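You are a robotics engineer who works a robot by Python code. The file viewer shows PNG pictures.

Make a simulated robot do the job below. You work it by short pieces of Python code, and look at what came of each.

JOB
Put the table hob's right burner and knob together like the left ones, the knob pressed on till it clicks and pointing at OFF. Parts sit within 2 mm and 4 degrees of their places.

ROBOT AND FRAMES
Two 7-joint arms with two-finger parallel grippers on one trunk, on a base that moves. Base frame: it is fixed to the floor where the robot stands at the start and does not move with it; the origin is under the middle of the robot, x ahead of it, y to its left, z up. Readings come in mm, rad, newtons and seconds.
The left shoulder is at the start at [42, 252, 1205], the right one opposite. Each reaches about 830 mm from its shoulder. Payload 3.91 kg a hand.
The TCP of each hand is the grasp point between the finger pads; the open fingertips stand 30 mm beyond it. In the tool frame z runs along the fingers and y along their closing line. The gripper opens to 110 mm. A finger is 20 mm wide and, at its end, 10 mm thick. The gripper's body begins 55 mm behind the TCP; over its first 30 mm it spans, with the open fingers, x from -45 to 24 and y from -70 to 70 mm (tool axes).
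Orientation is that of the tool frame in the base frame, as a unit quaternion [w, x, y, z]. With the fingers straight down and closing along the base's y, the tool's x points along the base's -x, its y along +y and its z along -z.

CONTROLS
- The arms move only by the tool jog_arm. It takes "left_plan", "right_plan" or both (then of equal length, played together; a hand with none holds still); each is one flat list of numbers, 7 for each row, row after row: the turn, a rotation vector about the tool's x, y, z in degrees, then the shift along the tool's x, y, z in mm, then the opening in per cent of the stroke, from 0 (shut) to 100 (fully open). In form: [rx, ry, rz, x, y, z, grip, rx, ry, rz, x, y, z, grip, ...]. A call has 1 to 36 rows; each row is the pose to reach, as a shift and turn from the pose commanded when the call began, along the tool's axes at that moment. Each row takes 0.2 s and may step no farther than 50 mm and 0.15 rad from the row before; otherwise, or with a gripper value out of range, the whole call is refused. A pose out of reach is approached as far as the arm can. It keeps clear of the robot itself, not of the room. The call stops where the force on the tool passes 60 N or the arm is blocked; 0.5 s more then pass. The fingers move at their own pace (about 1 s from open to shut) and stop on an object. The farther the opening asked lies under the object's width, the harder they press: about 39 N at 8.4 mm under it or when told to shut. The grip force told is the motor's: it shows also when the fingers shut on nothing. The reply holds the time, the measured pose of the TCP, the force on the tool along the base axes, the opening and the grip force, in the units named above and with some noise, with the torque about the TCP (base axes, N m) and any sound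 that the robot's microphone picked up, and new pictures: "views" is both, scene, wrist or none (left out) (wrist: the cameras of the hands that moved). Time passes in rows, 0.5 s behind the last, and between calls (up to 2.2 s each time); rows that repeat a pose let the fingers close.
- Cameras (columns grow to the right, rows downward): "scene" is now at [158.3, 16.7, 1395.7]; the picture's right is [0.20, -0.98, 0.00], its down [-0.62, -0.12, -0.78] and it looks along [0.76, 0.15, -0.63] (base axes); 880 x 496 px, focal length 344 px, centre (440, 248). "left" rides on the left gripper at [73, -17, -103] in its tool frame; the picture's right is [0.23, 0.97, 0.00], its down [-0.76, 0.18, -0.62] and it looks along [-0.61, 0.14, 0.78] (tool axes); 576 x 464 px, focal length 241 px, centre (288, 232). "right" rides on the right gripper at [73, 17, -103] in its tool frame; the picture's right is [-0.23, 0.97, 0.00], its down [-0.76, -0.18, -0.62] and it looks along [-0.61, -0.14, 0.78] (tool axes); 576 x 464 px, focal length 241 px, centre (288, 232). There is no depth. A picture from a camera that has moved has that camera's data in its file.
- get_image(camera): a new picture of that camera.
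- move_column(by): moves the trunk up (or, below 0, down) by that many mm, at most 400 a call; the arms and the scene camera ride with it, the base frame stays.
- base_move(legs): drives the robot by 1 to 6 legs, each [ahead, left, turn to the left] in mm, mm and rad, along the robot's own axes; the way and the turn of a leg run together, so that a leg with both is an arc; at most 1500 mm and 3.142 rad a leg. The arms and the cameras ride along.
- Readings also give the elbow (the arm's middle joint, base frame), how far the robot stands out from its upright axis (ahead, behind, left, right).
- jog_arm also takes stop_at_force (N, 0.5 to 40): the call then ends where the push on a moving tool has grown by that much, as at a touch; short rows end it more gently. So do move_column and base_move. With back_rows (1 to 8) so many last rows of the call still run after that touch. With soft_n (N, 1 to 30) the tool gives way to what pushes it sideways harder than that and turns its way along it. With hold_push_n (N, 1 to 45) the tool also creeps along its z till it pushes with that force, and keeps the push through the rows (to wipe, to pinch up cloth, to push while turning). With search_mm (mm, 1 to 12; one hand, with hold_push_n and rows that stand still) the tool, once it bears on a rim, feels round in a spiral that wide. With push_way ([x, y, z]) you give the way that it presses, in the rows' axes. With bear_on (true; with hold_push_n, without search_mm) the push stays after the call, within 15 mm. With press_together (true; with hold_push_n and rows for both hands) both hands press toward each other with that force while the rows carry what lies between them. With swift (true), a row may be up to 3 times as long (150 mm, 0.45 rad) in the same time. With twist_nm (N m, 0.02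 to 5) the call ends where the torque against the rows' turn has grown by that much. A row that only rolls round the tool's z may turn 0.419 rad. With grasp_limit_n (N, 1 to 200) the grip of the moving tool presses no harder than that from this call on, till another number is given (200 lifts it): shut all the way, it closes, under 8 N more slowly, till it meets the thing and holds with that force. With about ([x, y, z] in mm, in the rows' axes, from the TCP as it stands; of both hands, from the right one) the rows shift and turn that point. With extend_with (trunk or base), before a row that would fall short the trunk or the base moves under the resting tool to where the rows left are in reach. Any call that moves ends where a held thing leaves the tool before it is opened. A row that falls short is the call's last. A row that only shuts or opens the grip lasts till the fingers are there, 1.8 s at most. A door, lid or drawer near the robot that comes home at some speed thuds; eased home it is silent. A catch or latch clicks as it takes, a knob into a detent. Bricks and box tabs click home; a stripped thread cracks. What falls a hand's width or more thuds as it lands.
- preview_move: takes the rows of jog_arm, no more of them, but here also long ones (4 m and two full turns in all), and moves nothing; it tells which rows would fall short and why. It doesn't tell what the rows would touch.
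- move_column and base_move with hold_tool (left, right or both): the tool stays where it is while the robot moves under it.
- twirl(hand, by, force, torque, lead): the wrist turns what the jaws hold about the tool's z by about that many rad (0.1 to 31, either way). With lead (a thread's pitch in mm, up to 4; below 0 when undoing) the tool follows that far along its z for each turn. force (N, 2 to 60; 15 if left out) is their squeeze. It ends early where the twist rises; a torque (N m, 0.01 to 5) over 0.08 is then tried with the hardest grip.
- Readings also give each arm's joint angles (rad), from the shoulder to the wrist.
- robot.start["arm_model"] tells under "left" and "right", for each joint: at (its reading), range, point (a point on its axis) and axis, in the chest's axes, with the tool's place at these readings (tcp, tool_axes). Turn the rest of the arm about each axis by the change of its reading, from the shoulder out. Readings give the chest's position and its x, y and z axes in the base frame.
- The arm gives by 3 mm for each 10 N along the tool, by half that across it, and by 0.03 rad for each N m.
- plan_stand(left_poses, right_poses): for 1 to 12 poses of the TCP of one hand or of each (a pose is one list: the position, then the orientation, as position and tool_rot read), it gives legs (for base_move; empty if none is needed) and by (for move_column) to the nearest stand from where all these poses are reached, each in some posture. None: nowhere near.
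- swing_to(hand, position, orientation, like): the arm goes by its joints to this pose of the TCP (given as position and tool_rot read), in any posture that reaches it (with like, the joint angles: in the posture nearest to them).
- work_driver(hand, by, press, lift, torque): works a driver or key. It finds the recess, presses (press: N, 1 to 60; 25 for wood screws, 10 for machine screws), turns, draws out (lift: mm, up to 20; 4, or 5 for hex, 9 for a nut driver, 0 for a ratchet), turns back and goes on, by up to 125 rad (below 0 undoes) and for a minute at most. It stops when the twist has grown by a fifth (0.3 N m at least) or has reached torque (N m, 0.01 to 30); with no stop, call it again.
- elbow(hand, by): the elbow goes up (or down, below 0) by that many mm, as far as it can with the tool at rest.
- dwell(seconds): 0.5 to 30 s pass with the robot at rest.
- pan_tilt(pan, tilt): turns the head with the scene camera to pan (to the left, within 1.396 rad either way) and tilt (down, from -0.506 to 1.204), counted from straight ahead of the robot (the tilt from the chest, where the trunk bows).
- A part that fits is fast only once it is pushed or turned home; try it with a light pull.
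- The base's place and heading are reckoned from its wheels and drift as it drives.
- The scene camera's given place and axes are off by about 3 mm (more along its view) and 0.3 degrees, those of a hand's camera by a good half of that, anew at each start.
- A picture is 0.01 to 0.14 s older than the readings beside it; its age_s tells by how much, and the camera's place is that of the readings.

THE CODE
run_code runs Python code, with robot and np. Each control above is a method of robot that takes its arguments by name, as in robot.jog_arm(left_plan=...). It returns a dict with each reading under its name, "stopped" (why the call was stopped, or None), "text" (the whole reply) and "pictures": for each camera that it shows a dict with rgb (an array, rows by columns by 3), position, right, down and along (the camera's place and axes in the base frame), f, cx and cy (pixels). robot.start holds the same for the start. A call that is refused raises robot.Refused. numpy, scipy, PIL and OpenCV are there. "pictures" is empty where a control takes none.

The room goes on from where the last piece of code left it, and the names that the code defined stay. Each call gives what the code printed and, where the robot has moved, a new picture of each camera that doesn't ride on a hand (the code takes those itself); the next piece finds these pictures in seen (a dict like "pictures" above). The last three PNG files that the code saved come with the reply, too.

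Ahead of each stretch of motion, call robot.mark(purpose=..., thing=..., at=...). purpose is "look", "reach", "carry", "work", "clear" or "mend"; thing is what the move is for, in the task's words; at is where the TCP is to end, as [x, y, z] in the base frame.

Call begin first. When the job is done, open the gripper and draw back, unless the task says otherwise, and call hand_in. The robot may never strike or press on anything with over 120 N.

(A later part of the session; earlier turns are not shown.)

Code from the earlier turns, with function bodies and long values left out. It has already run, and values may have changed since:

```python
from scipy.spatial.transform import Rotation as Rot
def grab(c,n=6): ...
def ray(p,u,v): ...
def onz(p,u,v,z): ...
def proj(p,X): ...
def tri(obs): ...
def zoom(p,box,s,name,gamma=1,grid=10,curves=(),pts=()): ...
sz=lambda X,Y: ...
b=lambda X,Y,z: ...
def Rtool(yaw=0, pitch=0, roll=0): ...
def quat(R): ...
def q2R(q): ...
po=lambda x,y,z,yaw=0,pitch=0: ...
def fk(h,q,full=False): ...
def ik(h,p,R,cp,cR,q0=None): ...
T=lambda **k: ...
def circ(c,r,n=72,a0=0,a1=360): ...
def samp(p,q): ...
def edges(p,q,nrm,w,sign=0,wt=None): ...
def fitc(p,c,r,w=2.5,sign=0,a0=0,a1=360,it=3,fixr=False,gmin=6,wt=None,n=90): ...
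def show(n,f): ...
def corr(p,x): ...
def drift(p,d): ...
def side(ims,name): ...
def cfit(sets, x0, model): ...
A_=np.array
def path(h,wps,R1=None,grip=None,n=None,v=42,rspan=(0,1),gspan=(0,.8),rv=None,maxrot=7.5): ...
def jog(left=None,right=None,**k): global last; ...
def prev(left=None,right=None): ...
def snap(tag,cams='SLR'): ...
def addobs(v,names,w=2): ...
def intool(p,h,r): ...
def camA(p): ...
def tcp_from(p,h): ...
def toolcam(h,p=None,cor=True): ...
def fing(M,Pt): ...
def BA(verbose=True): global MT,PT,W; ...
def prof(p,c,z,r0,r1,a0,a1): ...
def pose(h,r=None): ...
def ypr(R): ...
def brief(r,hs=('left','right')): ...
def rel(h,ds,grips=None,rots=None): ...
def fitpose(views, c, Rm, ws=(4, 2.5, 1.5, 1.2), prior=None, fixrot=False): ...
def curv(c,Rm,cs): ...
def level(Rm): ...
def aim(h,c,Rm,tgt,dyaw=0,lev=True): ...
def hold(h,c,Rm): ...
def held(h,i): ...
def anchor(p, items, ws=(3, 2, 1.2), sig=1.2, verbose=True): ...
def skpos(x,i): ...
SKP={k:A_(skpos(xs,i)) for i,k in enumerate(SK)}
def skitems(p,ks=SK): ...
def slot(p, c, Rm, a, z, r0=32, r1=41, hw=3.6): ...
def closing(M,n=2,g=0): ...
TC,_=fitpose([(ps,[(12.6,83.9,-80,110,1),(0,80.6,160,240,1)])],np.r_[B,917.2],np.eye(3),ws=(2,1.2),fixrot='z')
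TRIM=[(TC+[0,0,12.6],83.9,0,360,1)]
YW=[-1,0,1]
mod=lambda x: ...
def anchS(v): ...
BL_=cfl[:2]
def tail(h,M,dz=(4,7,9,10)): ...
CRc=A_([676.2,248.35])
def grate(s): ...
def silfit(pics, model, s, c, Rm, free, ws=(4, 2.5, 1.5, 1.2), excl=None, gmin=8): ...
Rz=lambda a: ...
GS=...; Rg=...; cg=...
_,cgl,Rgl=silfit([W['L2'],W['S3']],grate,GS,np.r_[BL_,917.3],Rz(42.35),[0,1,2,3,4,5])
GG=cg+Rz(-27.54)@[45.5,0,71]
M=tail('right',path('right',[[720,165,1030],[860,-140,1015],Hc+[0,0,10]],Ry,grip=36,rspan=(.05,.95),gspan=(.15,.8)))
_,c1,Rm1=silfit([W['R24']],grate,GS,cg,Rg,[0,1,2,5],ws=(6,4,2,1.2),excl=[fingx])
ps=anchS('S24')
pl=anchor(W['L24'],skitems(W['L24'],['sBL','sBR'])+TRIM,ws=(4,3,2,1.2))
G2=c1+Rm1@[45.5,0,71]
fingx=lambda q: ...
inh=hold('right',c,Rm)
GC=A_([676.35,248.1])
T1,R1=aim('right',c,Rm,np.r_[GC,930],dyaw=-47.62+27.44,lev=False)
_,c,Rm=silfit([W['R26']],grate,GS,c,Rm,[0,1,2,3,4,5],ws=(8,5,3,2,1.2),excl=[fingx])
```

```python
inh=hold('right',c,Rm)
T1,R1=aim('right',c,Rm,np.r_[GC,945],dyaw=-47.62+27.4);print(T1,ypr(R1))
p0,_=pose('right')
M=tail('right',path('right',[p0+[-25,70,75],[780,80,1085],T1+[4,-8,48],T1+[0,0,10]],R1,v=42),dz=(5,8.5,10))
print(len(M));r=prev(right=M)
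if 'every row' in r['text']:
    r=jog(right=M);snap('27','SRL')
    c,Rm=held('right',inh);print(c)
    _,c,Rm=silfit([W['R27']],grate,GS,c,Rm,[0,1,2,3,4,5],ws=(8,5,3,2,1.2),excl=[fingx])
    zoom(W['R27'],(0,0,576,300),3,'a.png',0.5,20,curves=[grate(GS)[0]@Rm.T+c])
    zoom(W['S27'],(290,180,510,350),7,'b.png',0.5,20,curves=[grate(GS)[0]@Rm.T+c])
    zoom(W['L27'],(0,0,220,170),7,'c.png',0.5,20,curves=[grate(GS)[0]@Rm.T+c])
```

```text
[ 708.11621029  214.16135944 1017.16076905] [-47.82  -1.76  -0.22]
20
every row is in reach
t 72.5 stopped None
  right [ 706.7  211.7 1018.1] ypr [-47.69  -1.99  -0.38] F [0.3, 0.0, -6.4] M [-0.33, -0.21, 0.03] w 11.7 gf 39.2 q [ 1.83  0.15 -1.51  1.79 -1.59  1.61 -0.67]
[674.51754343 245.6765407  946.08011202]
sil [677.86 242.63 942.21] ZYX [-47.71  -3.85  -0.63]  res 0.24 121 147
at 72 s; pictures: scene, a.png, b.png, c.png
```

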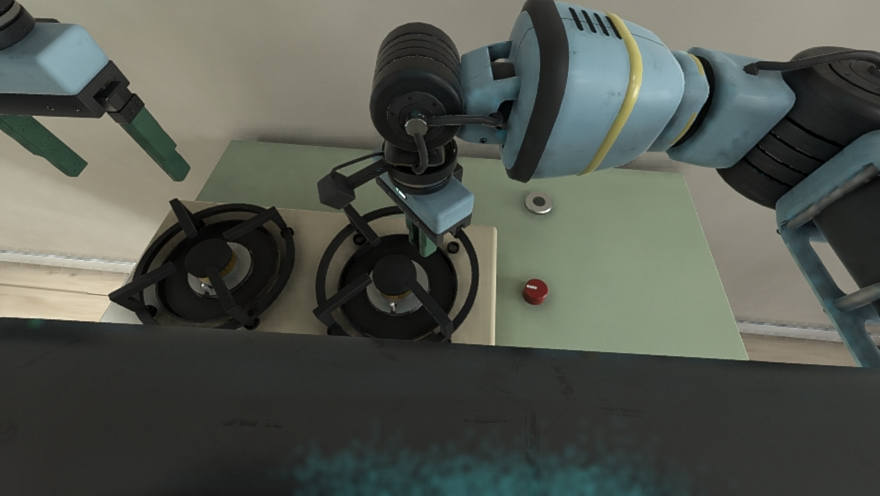

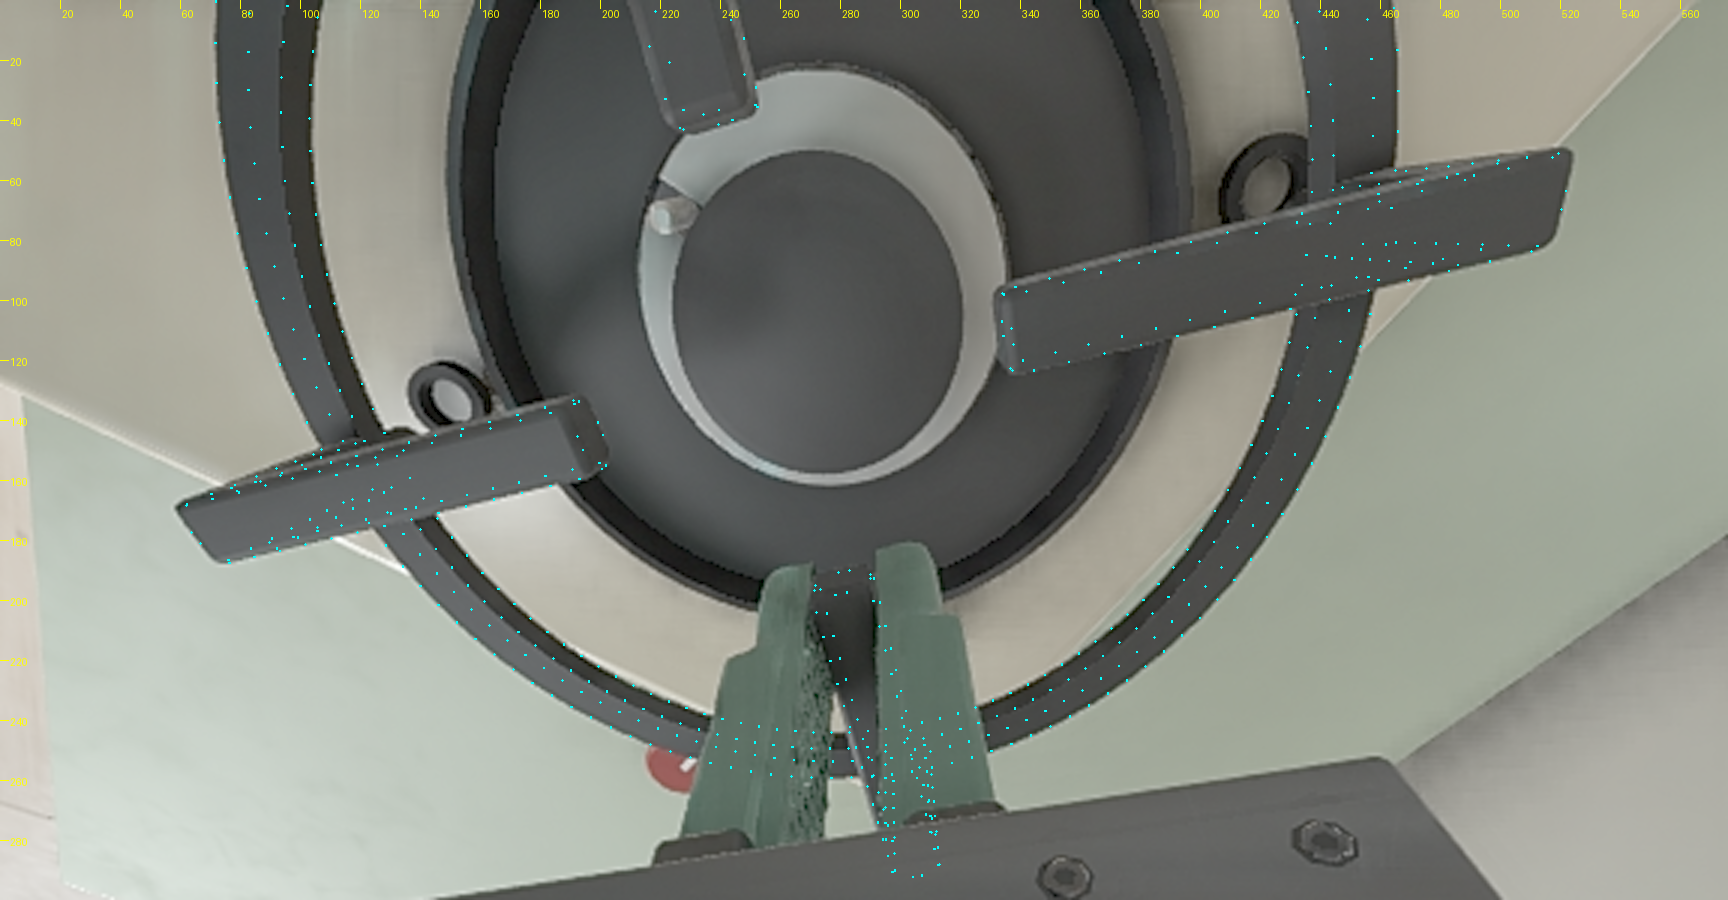

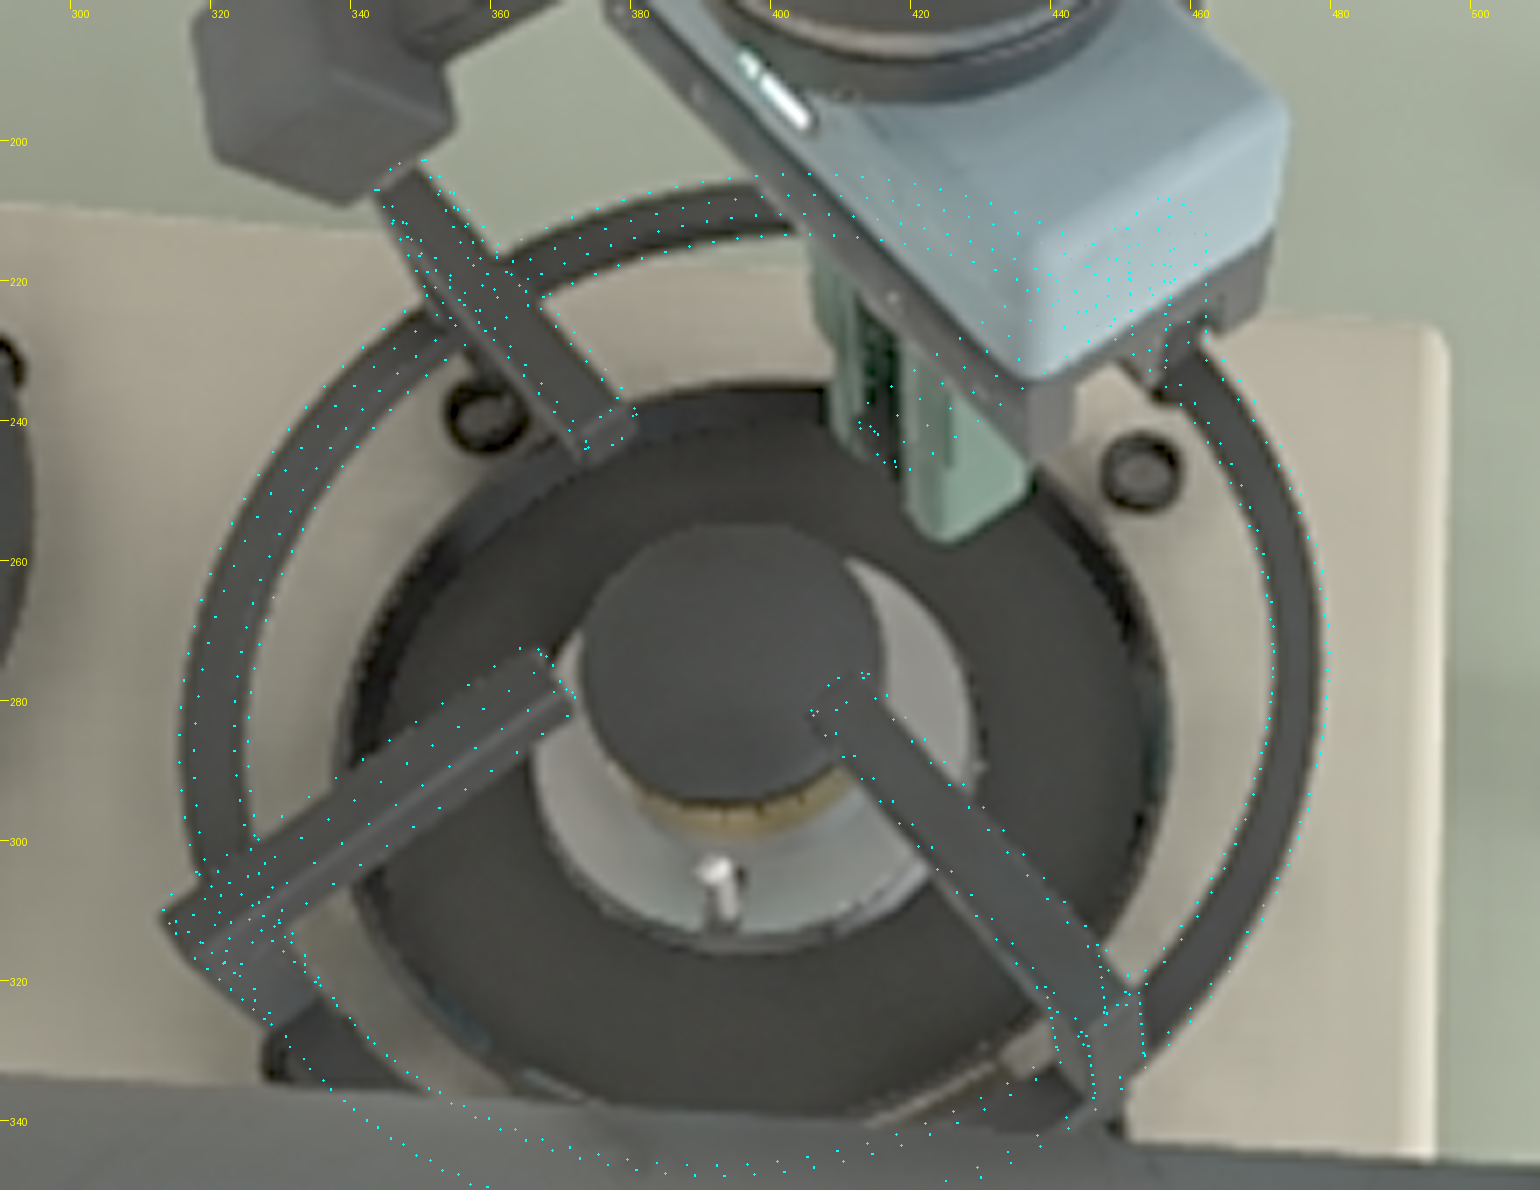

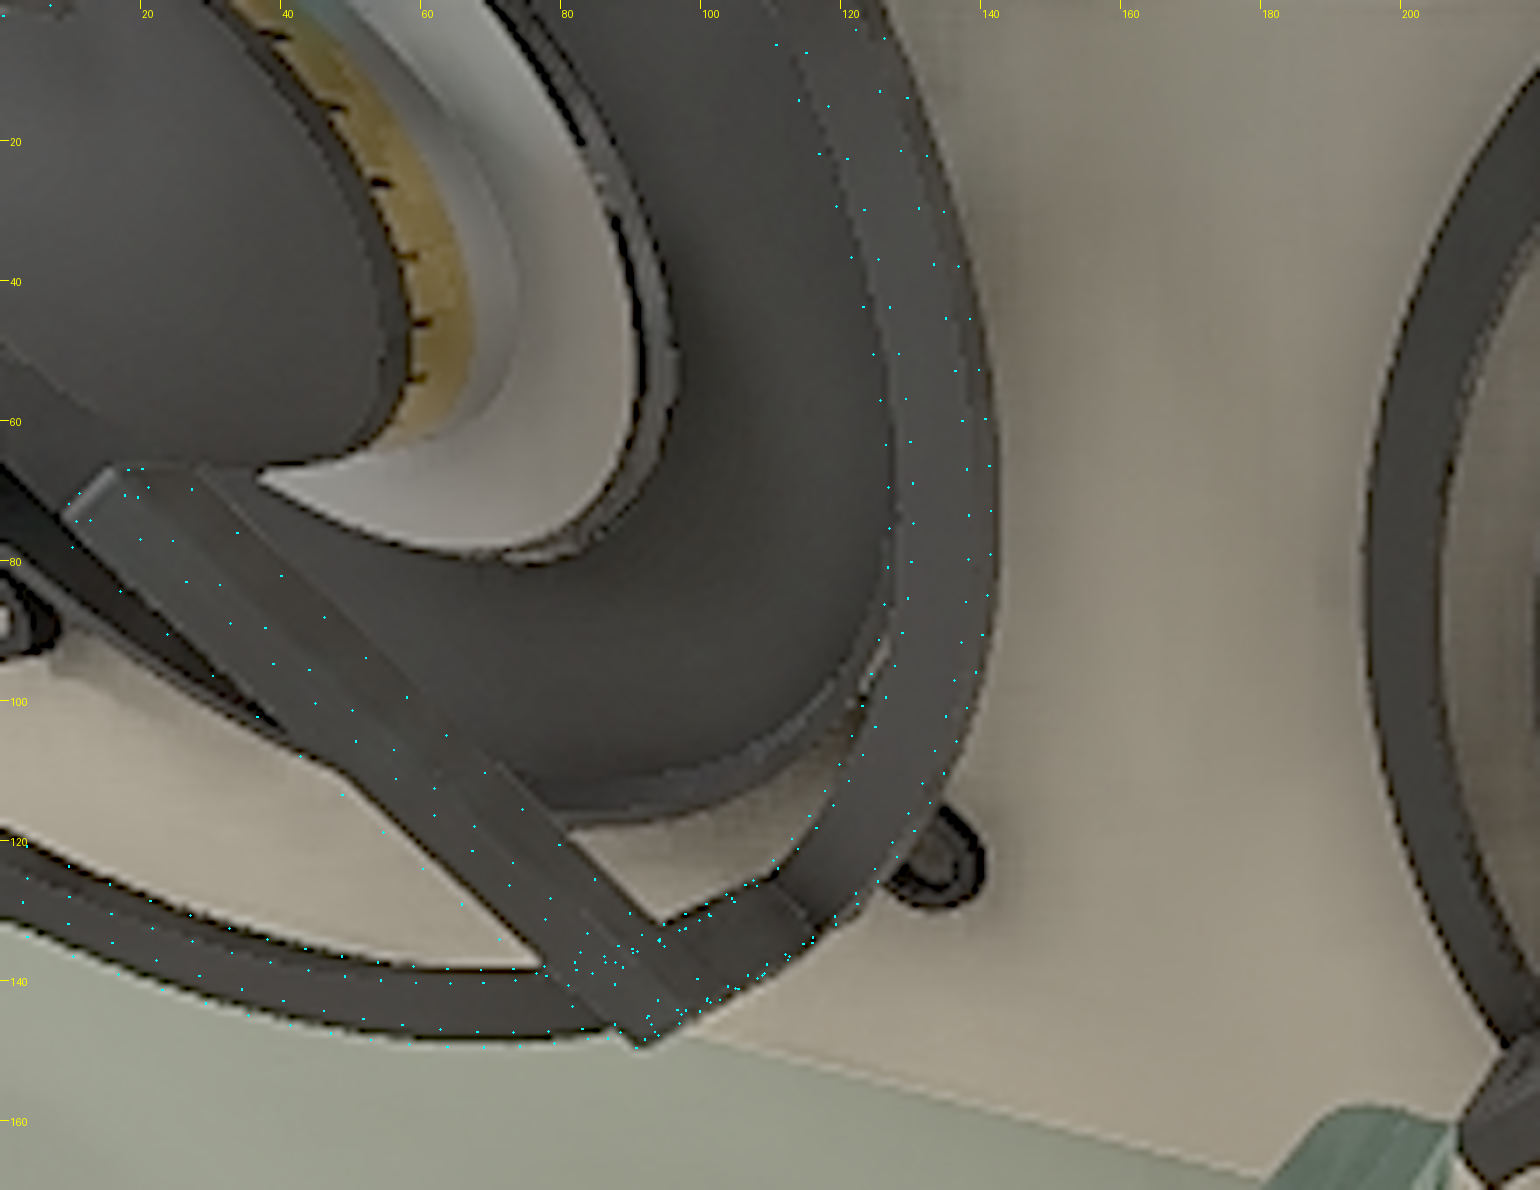

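```python
inh26=inh
def gmeas(tag,c,Rm):
    _,c,Rm=silfit([W['R'+tag]],grate,GS,c,Rm,[0,1,2,3,4,5],ws=(6,4,2,1.2),excl=[fingx]);i=hold('right',c,Rm)
    p=anchor(W['R'+tag],skitems(W['R'+tag],['sFR','sBL'])+[(TC+[0,0,12.6],83.9,0,360,1),(np.r_[676.3,248.25,926.1],42.9,0,360,-1)],ws=(4,3,2,1.2))
    ps=anchor(W['S'+tag],skitems(W['S'+tag],['sBR','sBL'])+[(TC+[0,0,12.6],83.9,-90,120,1),(np.r_[676.3,248.25,926.1],42.9,90,310,-1)],ws=(2,1.5,1.2))
    pl=anchor(W['L'+tag],[(np.r_[676.3,248.25,926.1],42.9,20,140,-1),(np.r_[BL_,926.1],42.9,0,360,-1)]+skitems(W['L'+tag],['sBL']),ws=(3,2,1.2))
    c=c+p['position']-W['R'+tag]['position'];print('hand cam',c.round(2))
    sx=lambda q:(q[:,1]>332)|((q[:,0]>398)&(q[:,0]<470)&(q[:,1]<245))
    _,c,Rm=silfit([p,ps,pl],grate,GS,c,Rm,[0,1,2,3,4,5],ws=(2,1.2),excl=[fingx,sx,None],gmin=14)
    return c,Rm,i,(p,ps,pl)
c,Rm,inh27,_=gmeas('27',c,Rm)
def creep(i,dt):
    D=Rot.from_matrix(inh27[1]@inh26[1].T).as_rotvec()*[0,1,0];Rd=Rot.from_rotvec(D*dt/4.4).as_matrix();pv=A_([0,0,15.])
    return pv+Rd@(i[0]-pv),Rd@i[1]
print(creep(inh26,4.4)[0],inh27[0])
ie=hold('right',c,Rm);cp,Rp=held('right',creep(ie,1.8))
yw=Rot.from_matrix(level(Rp)@Rp).as_euler('ZYX',degrees=True)[0]
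T1,R1=aim('right',cp,Rp,np.r_[GC,925.5],dyaw=-47.62-yw);print(T1,ypr(R1))
r=jog(right=path('right',[T1],R1,n=4));snap('28','SRL')
c,Rm=held('right',creep(inh27,1.3))
c,Rm,inh28,vw=gmeas('28',c,Rm)
ie=hold('right',c,Rm);cp,Rp=held('right',creep(ie,.55))
for k,a_ in zip(['sBR','sBL','sFL','sFR'],(0,90,180,270)):print(k,(cp+Rp@Rz(a_)@[103.28,0,0]-np.r_[SKP[k],915.3]).round(1))
zoom(vw[0],(0,0,576,300),3,'a.png',0.5,20)
```

```text
sil [677.85 242.62 942.21] ZYX [-47.72  -3.85  -0.63]  res 0.24 120 149
anchor shift [ 0.38  1.4  -2.15] res 0.3 125 153
anchor shift [ 0.35  0.62 -0.34] res 0.1 150 155
anchor shift [ 0.16  0.73 -0.68] res 0.19 105 105
hand cam [678.23 244.02 940.06]
sil [678.18 244.02 940.02] ZYX [-47.64  -3.87  -0.58]  res 0.25 336 410
[39.96823143 -0.46273811 76.55310251] [ 3.96098662e+01 -2.78298008e-02  7.72602644e+01]
[ 708.09823048  211.17462408 1000.38536743] [-47.61  -7.52   0.2 ]
t 73.7 stopped None
  right [ 708.9  212.3 1001.5] ypr [-47.61  -7.4    0.24] F [0.0, -0.5, -7.0] M [-0.25, -0.27, -0.02] w 11.7 gf 39.3 q [ 1.77  0.19 -1.5   1.78 -1.6   1.54 -0.72]
sil [676.07 247.97 929.27] ZYX [-47.58   0.69   0.54]  res 0.28 126 147
anchor shift [ 0.77  0.88 -2.3 ] res 0.26 104 121
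anchor shift [ 0.58  0.64 -0.73] res 0.12 117 123
anchor shift [ 0.16  0.7  -0.66] res 0.21 96 104
hand cam [676.84 248.85 926.98]
sil [677.14 249.25 926.92] ZYX [-4.75e+01  5.90e-01  3.00e-02]  res 0.23 373 427
sBR [ 1.4  0.9 11.1]
sBL [ 1.   1.  11.3]
sFL [ 1.   0.6 11.4]
sFR [ 1.4  0.6 11.1]
at 74 s; pictures: scene, a.png
```

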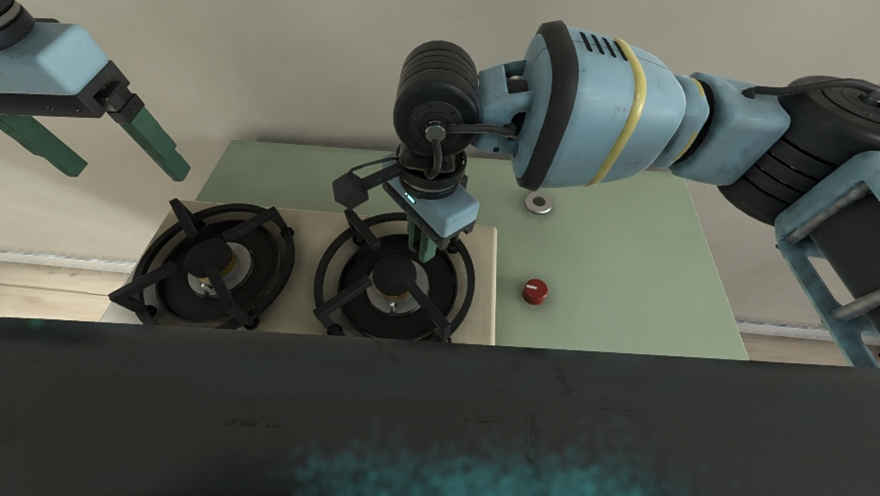

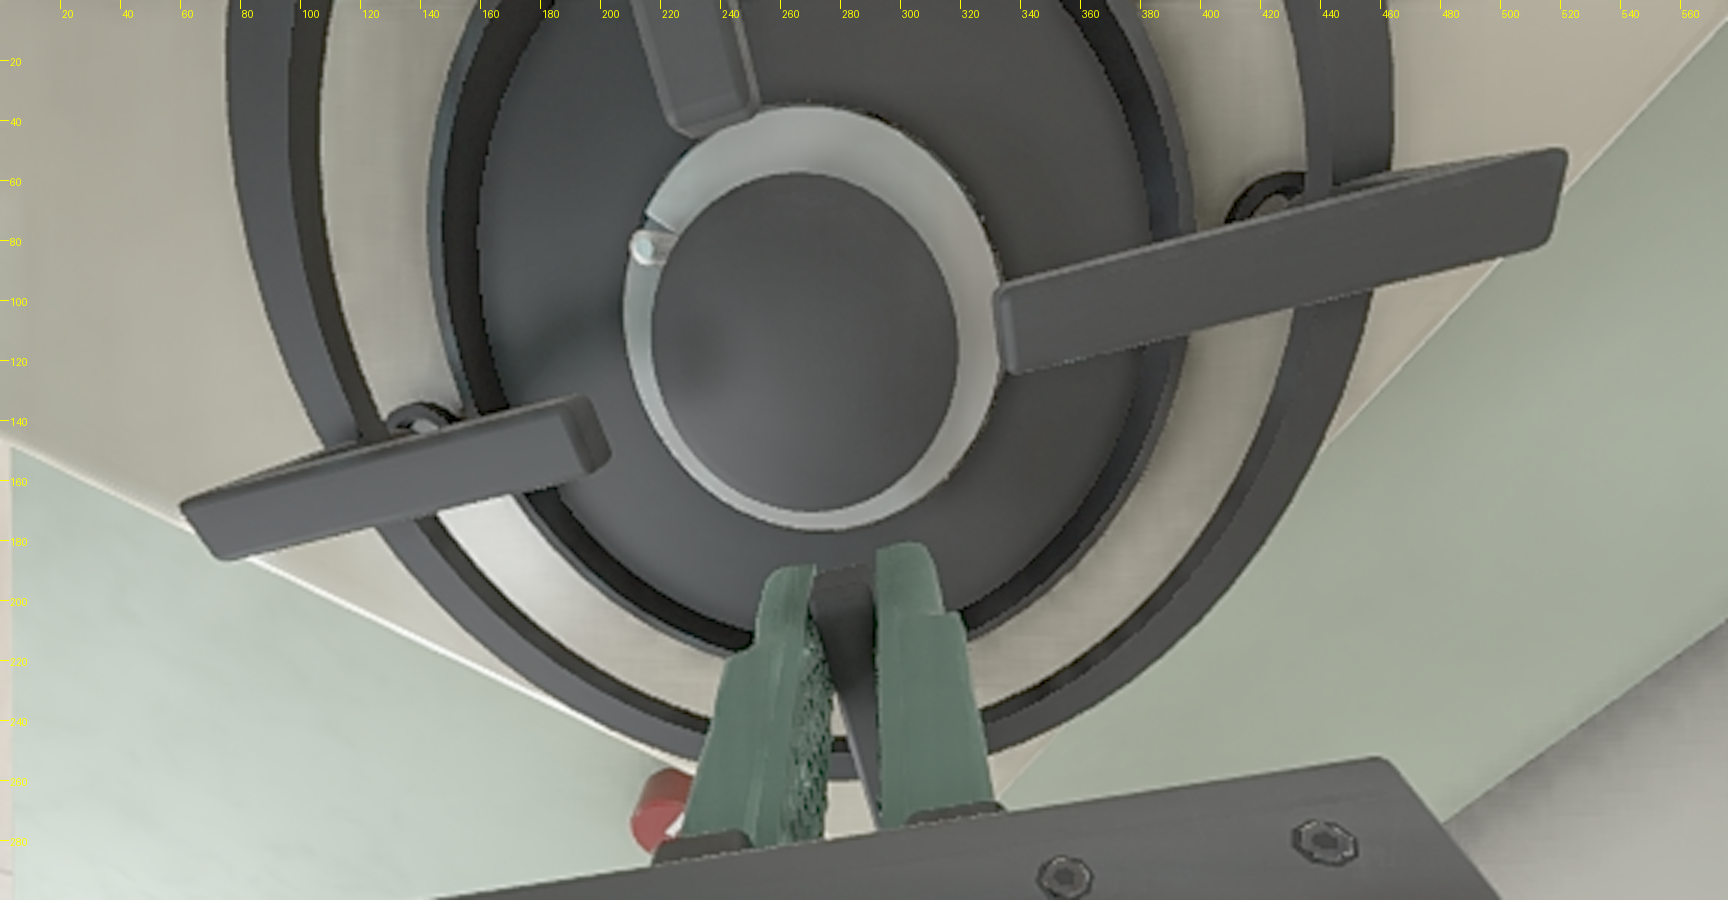

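```python
dx,dy=-1.1,-0.65
r=jog(right=rel('right',[[dx,dy,-z] for z in(4,8,11,12.8)]),stop_at_force=14)
snap('29','SRL')
c,Rm=held('right',creep(inh28,.7))
c,Rm,inh29,vw=gmeas('29',c,Rm)
for k,a_ in zip(['sBR','sBL','sFL','sFR'],(0,90,180,270)):print(k,(c+Rm@Rz(a_)@[103.28,0,0]-np.r_[SKP[k],915.3]).round(1))
zoom(vw[1],(100,180,510,350),4,'a.png',0.5,20)
```

```text
t 74.7 stopped None
  right [707.1 210.8 991.1] ypr [-47.6   -7.68   0.15] F [2.2, -0.1, -2.8] M [-0.26, -0.09, 0.02] w 11.7 gf 39.1 q [ 1.75  0.19 -1.51  1.78 -1.61  1.53 -0.72]
sil [674.52 246.04 918.16] ZYX [-4.737e+01 -1.000e-02  2.000e-01]  res 0.28 116 147
anchor shift [ 0.73  2.02 -1.89] res 0.27 93 104
anchor shift [ 0.99  0.71 -1.43] res 0.17 89 103
anchor shift [ 0.18  0.7  -0.79] res 0.19 99 104
hand cam [675.25 248.05 916.27]
sil [675.44 248.2  916.2 ] ZYX [-47.43  -0.1   -0.11]  res 0.21 366 404
sBR [-0.6  0.4  1.1]
sBL [-1.2  0.4  0.7]
sFL [-1.2 -0.2  0.7]
sFR [-0.6 -0.2  1.1]
at 75 s; pictures: scene, a.png
```

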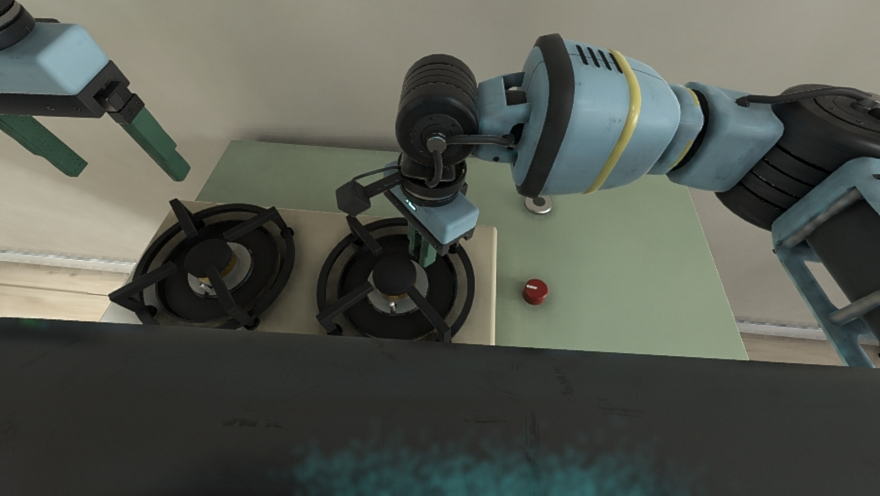

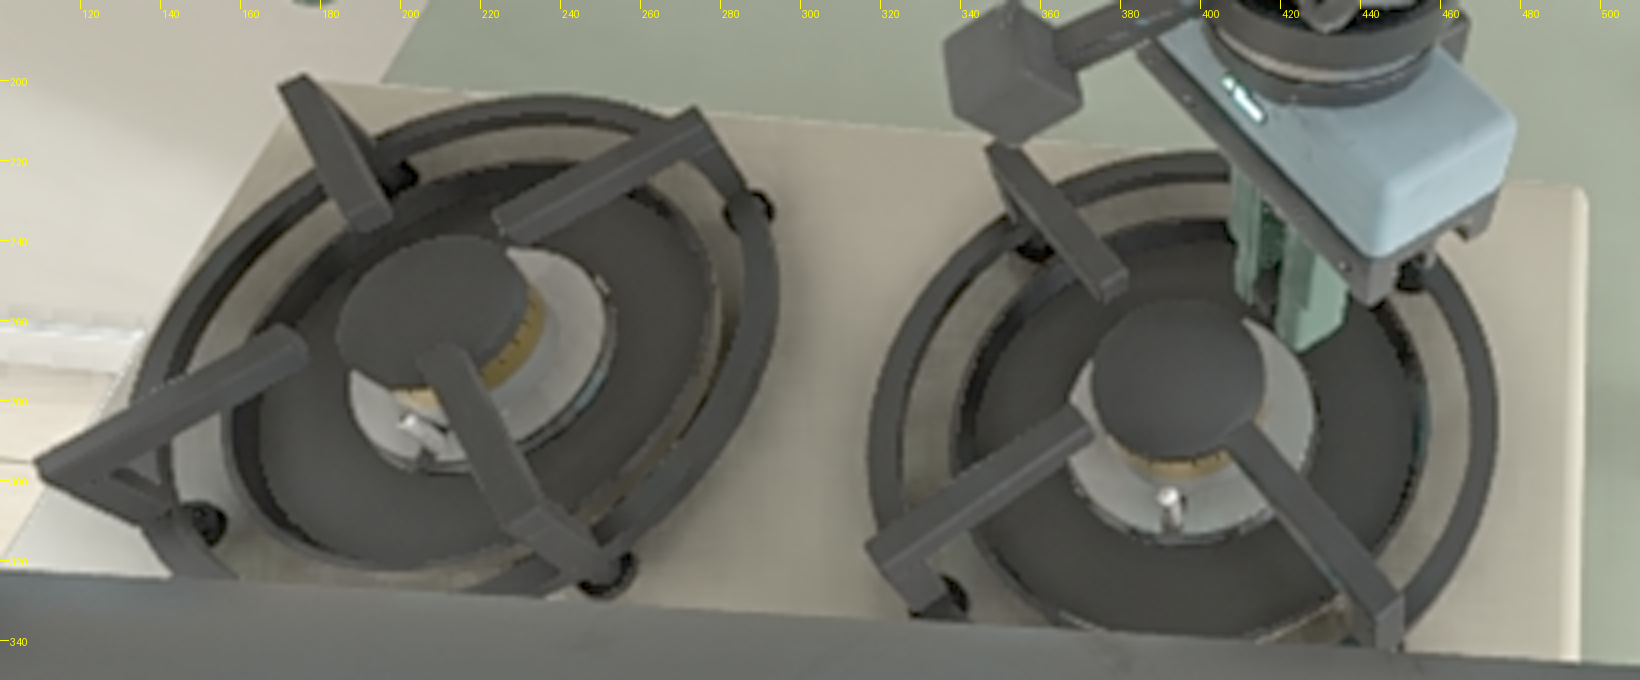

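```python
p11=anchor(W['L11'],skitems(W['L11'],['sFL','sBR'])+TRIM)
print('tip',tri([(p11,570.3,30.2),(W['L0'],281,193.8),(W['S0'],347,306.2),(W['R0'],489,198.5)]))
print('expected y for x',[(x,round(GC[1]+(GC[0]-x)*np.tan(np.radians(2.62)),2)) for x in(522,524,526)])
for z in(924,925,926,927,928):
    c0=onz(p11,549,30,z);f=fitc(p11,c0,10.5,3,1,-60,80,gmin=3);show('boss top',f)
f=fitc(p11,[f['c'][0],f['c'][1],917.2],12,5,1,-100,20,gmin=3);show('boss bot',f)
SP=A_([524.5,255])
for yw in(0,-30,-45,-60,-85):
    print(yw,end=' ')
    prev(right=path('right',[[705,210,1070],[560,245,1050],np.r_[SP,1010],np.r_[SP,949]],Rtool(yw),grip=66,n=14))
zoom(p11,(420,0,576,110),10,'a.png',0.7,10,curves=[circ(np.r_[SP,917.2],12),circ(np.r_[SP,926],10.5)])
zoom(p11,(470,255,576,330),12,'b.png',0.7,10)
```

```text
anchor shift [-0.49 -0.84 -0.94] res 0.3 112 153
tip (array([517.9, 255.4, 938.9]), [array([-0.3, -1.2]), array([0.1, 0.2]), array([0.1, 0.2]), array([ 0.4, -0. ])])
expected y for x [(522, np.float64(255.16)), (524, np.float64(255.07)), (526, np.float64(254.98))]
boss top [516.6 257.  924. ] r 10.92 n 84 res 0.07
boss top [517.3 256.5 925. ] r 10.85 n 84 res 0.07
boss top [518.  256.1 926. ] r 10.79 n 84 res 0.06
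boss top [518.7 255.6 927. ] r 10.72 n 84 res 0.06
boss top [519.4 255.2 928. ] r 10.67 n 84 res 0.06
boss bot [518.7 255.6 917.2] r 11.87 n 90 res 0.05
0 right hand would fall short: row 10, 11, 12, 13, 14 (row 10: the arm would meet the robot's body; short by 18.0 mm and 0.035 rad; another posture of the arm reaches the last pose; with extend_with the robot looks for a place from which the rows are in reach)
-30 every row is in reach
-45 every row is in reach
-60 every row is in reach
-85 every row is in reach
at 75 s; pictures: scene, a.png, b.png
```

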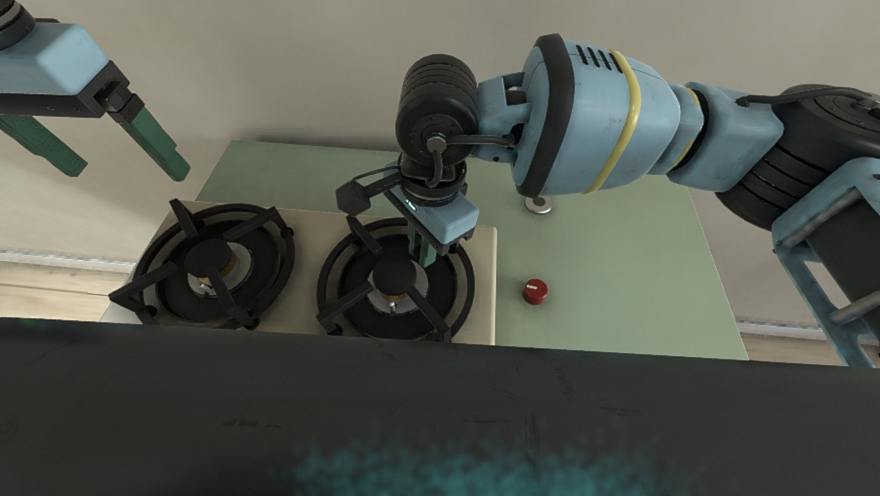

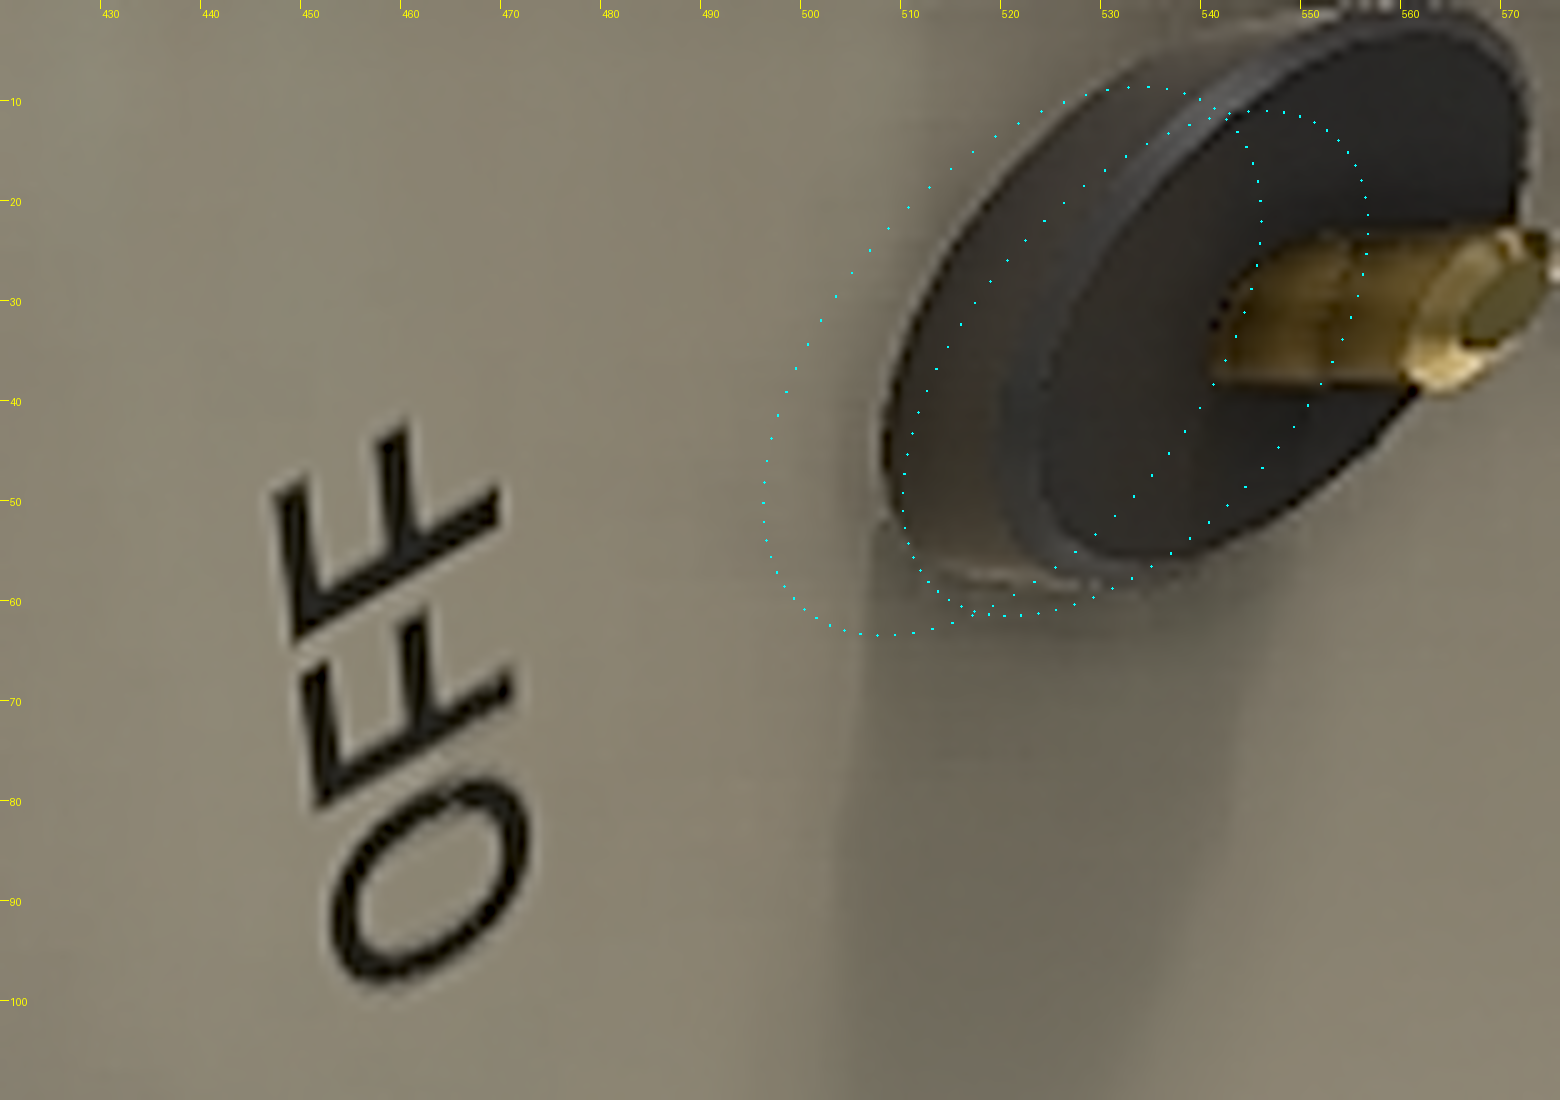

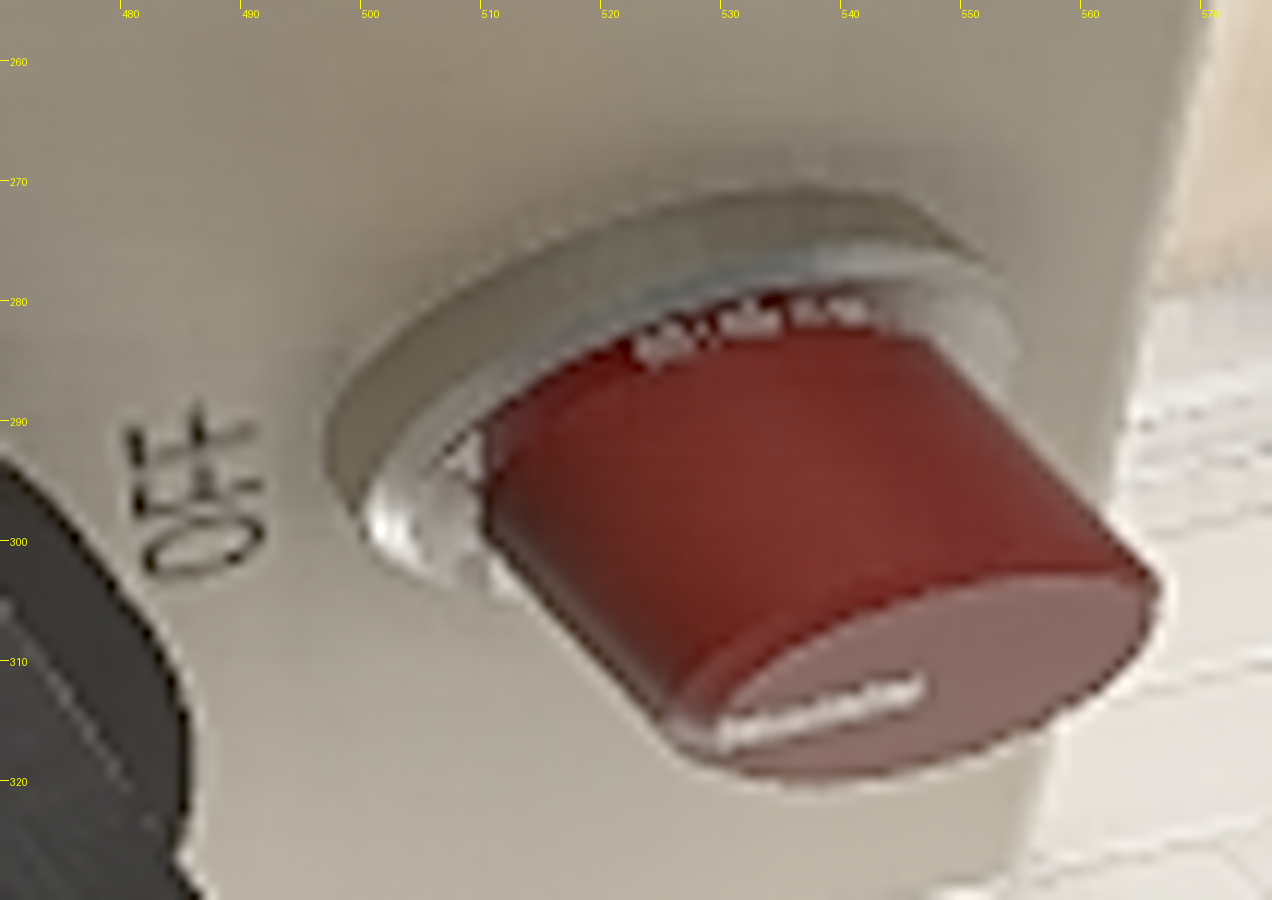

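```python
SP=A_([518.6,255.5])
p0,_=pose('right')
robot.mark(purpose='clear',thing="right burner's pan support",at=(p0+[0,0,38]).tolist())
d=[.9,0,-1.8]
r=jog(right=rel('right',[d,d,[1,0,4],[1,0,18],[2,-2,38]],[0,28,30,30,32]))
Hc=A_([896.5,11.8,910]);Rz_=Rtool(-55)
M=tail('right',path('right',[[775,140,1045],[870,40,1000],Hc+[0,0,10]],Rz_,grip=70),dz=(5,8.5,10))
print(len(M));r=prev(right=M)
BEZ=[(10,12.2,0,360,1),(0,12.2,-130,-10,1),(10,24,0,360,-1)]
if 'every row' in r['text']:
    robot.mark(purpose='reach',thing="right knob's bezel",at=[896.5,11.8,882])
    r=jog(right=M);snap('30','SRL')
    c,Rm=fitpose([(W['R30'],BEZ[:1])],[896.5,11.8,848.5],np.eye(3),ws=(6,4,2,1.2),fixrot='z')
    zoom(W['R30'],(200,110,380,250),8,'a.png',0.7,20,curves=curv(c,Rm,BEZ+[(0,26)]))
    ps=anchor(W['S30'],[(np.r_[BL_,926.1],42.9,130,330,-1),(np.r_[676.3,248.25,926.1],42.9,90,310,-1)],ws=(2,1.5,1.2))
    pl=anchor(W['L30'],[(np.r_[676.3,248.25,926.1],42.9,20,140,-1),(np.r_[BL_,926.1],42.9,0,360,-1)],ws=(3,2,1.2))
    _,cgr,Rgr=silfit([ps,pl],grate,GS,np.r_[GC,915.3],Rz(-47.6),[0,1,2,3,4,5],ws=(2,1.2),excl=[lambda q:q[:,1]>325,None],gmin=14)
    silfit([ps,pl],grate,GS,cgl,Rgl,[0,1,2,3,4,5],ws=(2,1.2),excl=[lambda q:q[:,1]>318,None],gmin=14)
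```

```text
t 76.4 stopped None
  right [ 707.9  211.4 1026.6] ypr [-47.62  -7.46   0.52] F [-0.8, 0.3, 0.1] M [-0.01, 0.04, -0.03] w 31.7 gf 0.0 q [ 1.81  0.19 -1.46  1.79 -1.55  1.58 -0.71]
15
every row is in reach
t 79.5 stopped None
  right [897.3   9.1 909.1] ypr [-5.5e+01 -1.6e-01 -4.0e-02] F [0.2, -0.7, 0.5] M [-0.01, 0.02, 0.01] w 69.8 gf 0.0 q [ 1.68  0.45 -1.56  1.29 -1.73  1.44 -1.34]
pose [896.13  10.17 848.5 ] tilt(n_x,n_y deg) [0. 0.] res 0.1 inl 118 118
anchor shift [ 0.89  1.   -0.77] res 0.18 58 60
anchor shift [ 0.14  0.67 -0.97] res 0.19 75 75
sil [675.48 248.48 916.22] ZYX [-4.753e+01  1.000e-02 -1.000e-01]  res 0.19 271 292
sil [688.25 508.33 915.76] ZYX [4.247e+01 4.000e-02 5.000e-02]  res 0.19 403 419
at 80 s; pictures: scene, a.png
```

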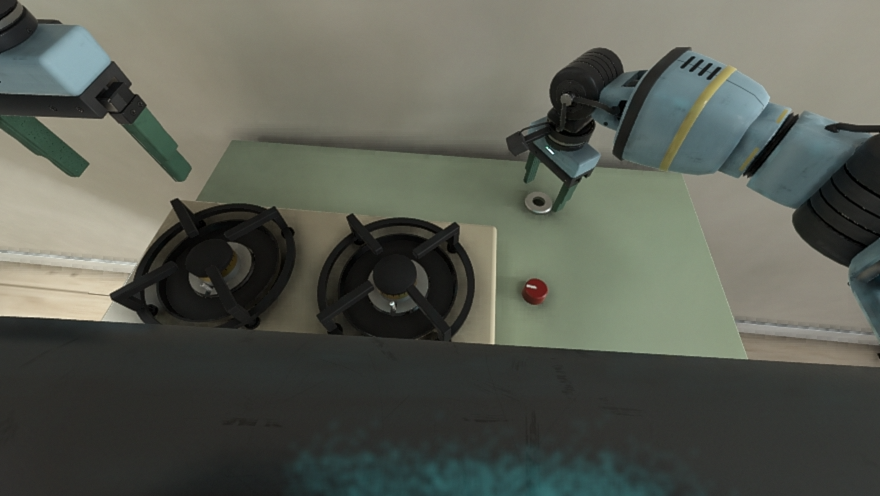

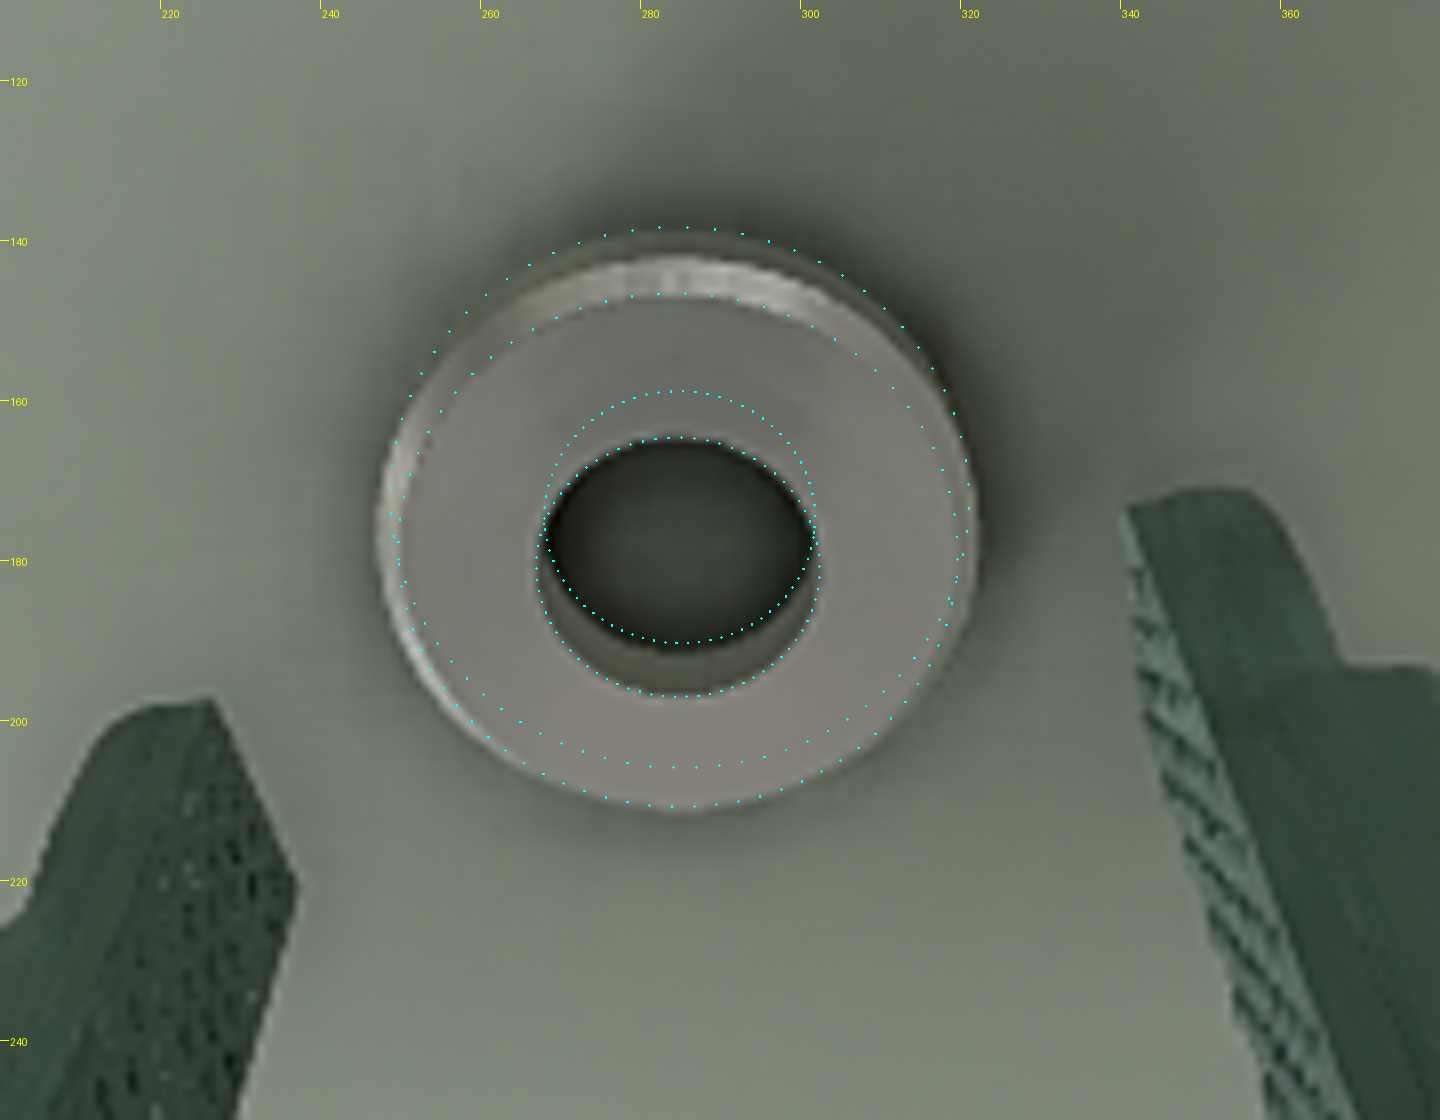

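```python
r=jog(right=closing(path('right',[[896.2,10.1,882.8]],Rz_,grip=62,n=4),3))
snap('31','R');p=W['R31']
c,Rm=fitpose([(p,[(8,12.2,0,360,1)])],[896.2,10.2,850.3],np.eye(3),ws=(6,4,2,1.2),fixrot=True)
sets=[]
for k,z,r_,a0,a1,sg in(('ht',8,12.2,0,360,1),('hb',0,12.2,-130,-10,1),('ot',8,23.7,60,170,1),('om',6,26,60,170,-1),('om',6,26,-115,-25,-1)):
    f=fitc(p,c+[0,0,z],r_,2,sg,a0,a1,fixr=True,gmin=3);show(k,f);sets.append((p,f['e'],k))
xz,res=cfit(sets,[c[0],c[1],c[2],8,23.7,6,26],lambda x:{k:(A_([x[0],x[1],x[2]+z]),r_) for k,z,r_ in[('ht',x[3],12.25),('hb',0,12.25),('ot',x[3],x[4]),('om',x[5],x[6])]});print(xz,res)
zoom(p,(200,120,380,260),8,'a.png',0.7,20)
```

```text
t 81.5 stopped None
  right [894.6  10.9 882.9] ypr [-54.99  -0.06  -0.11] F [-0.5, -1.4, 1.5] M [-0.01, -0.02, -0.01] w 50.8 gf 39.0 q [ 1.64  0.44 -1.57  1.26 -1.76  1.4  -1.34]
   {'left_mean force': [-0.01, -0.18, 0.23], 'right_mean force': [-0.01, 0.01, 0.2]}
pose [893.96  11.22 850.56] tilt(n_x,n_y deg) [0. 0.] res 0.09 inl 118 119
ht [894.   11.2 858.6] r 12.2 n 89 res 0.07
hb [893.9  11.2 850.6] r 12.2 n 90 res 0.07
ot [893.8  11.4 858.6] r 23.7 n 86 res 0.06
om [894.   11.1 856.6] r 26 n 90 res 0.05
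om [893.5  11.5 856.6] r 26 n 90 res 0.08
[894.04  10.89 849.95   8.05  23.96   5.76  25.92] 0.113
at 82 s; pictures: scene, a.png
```

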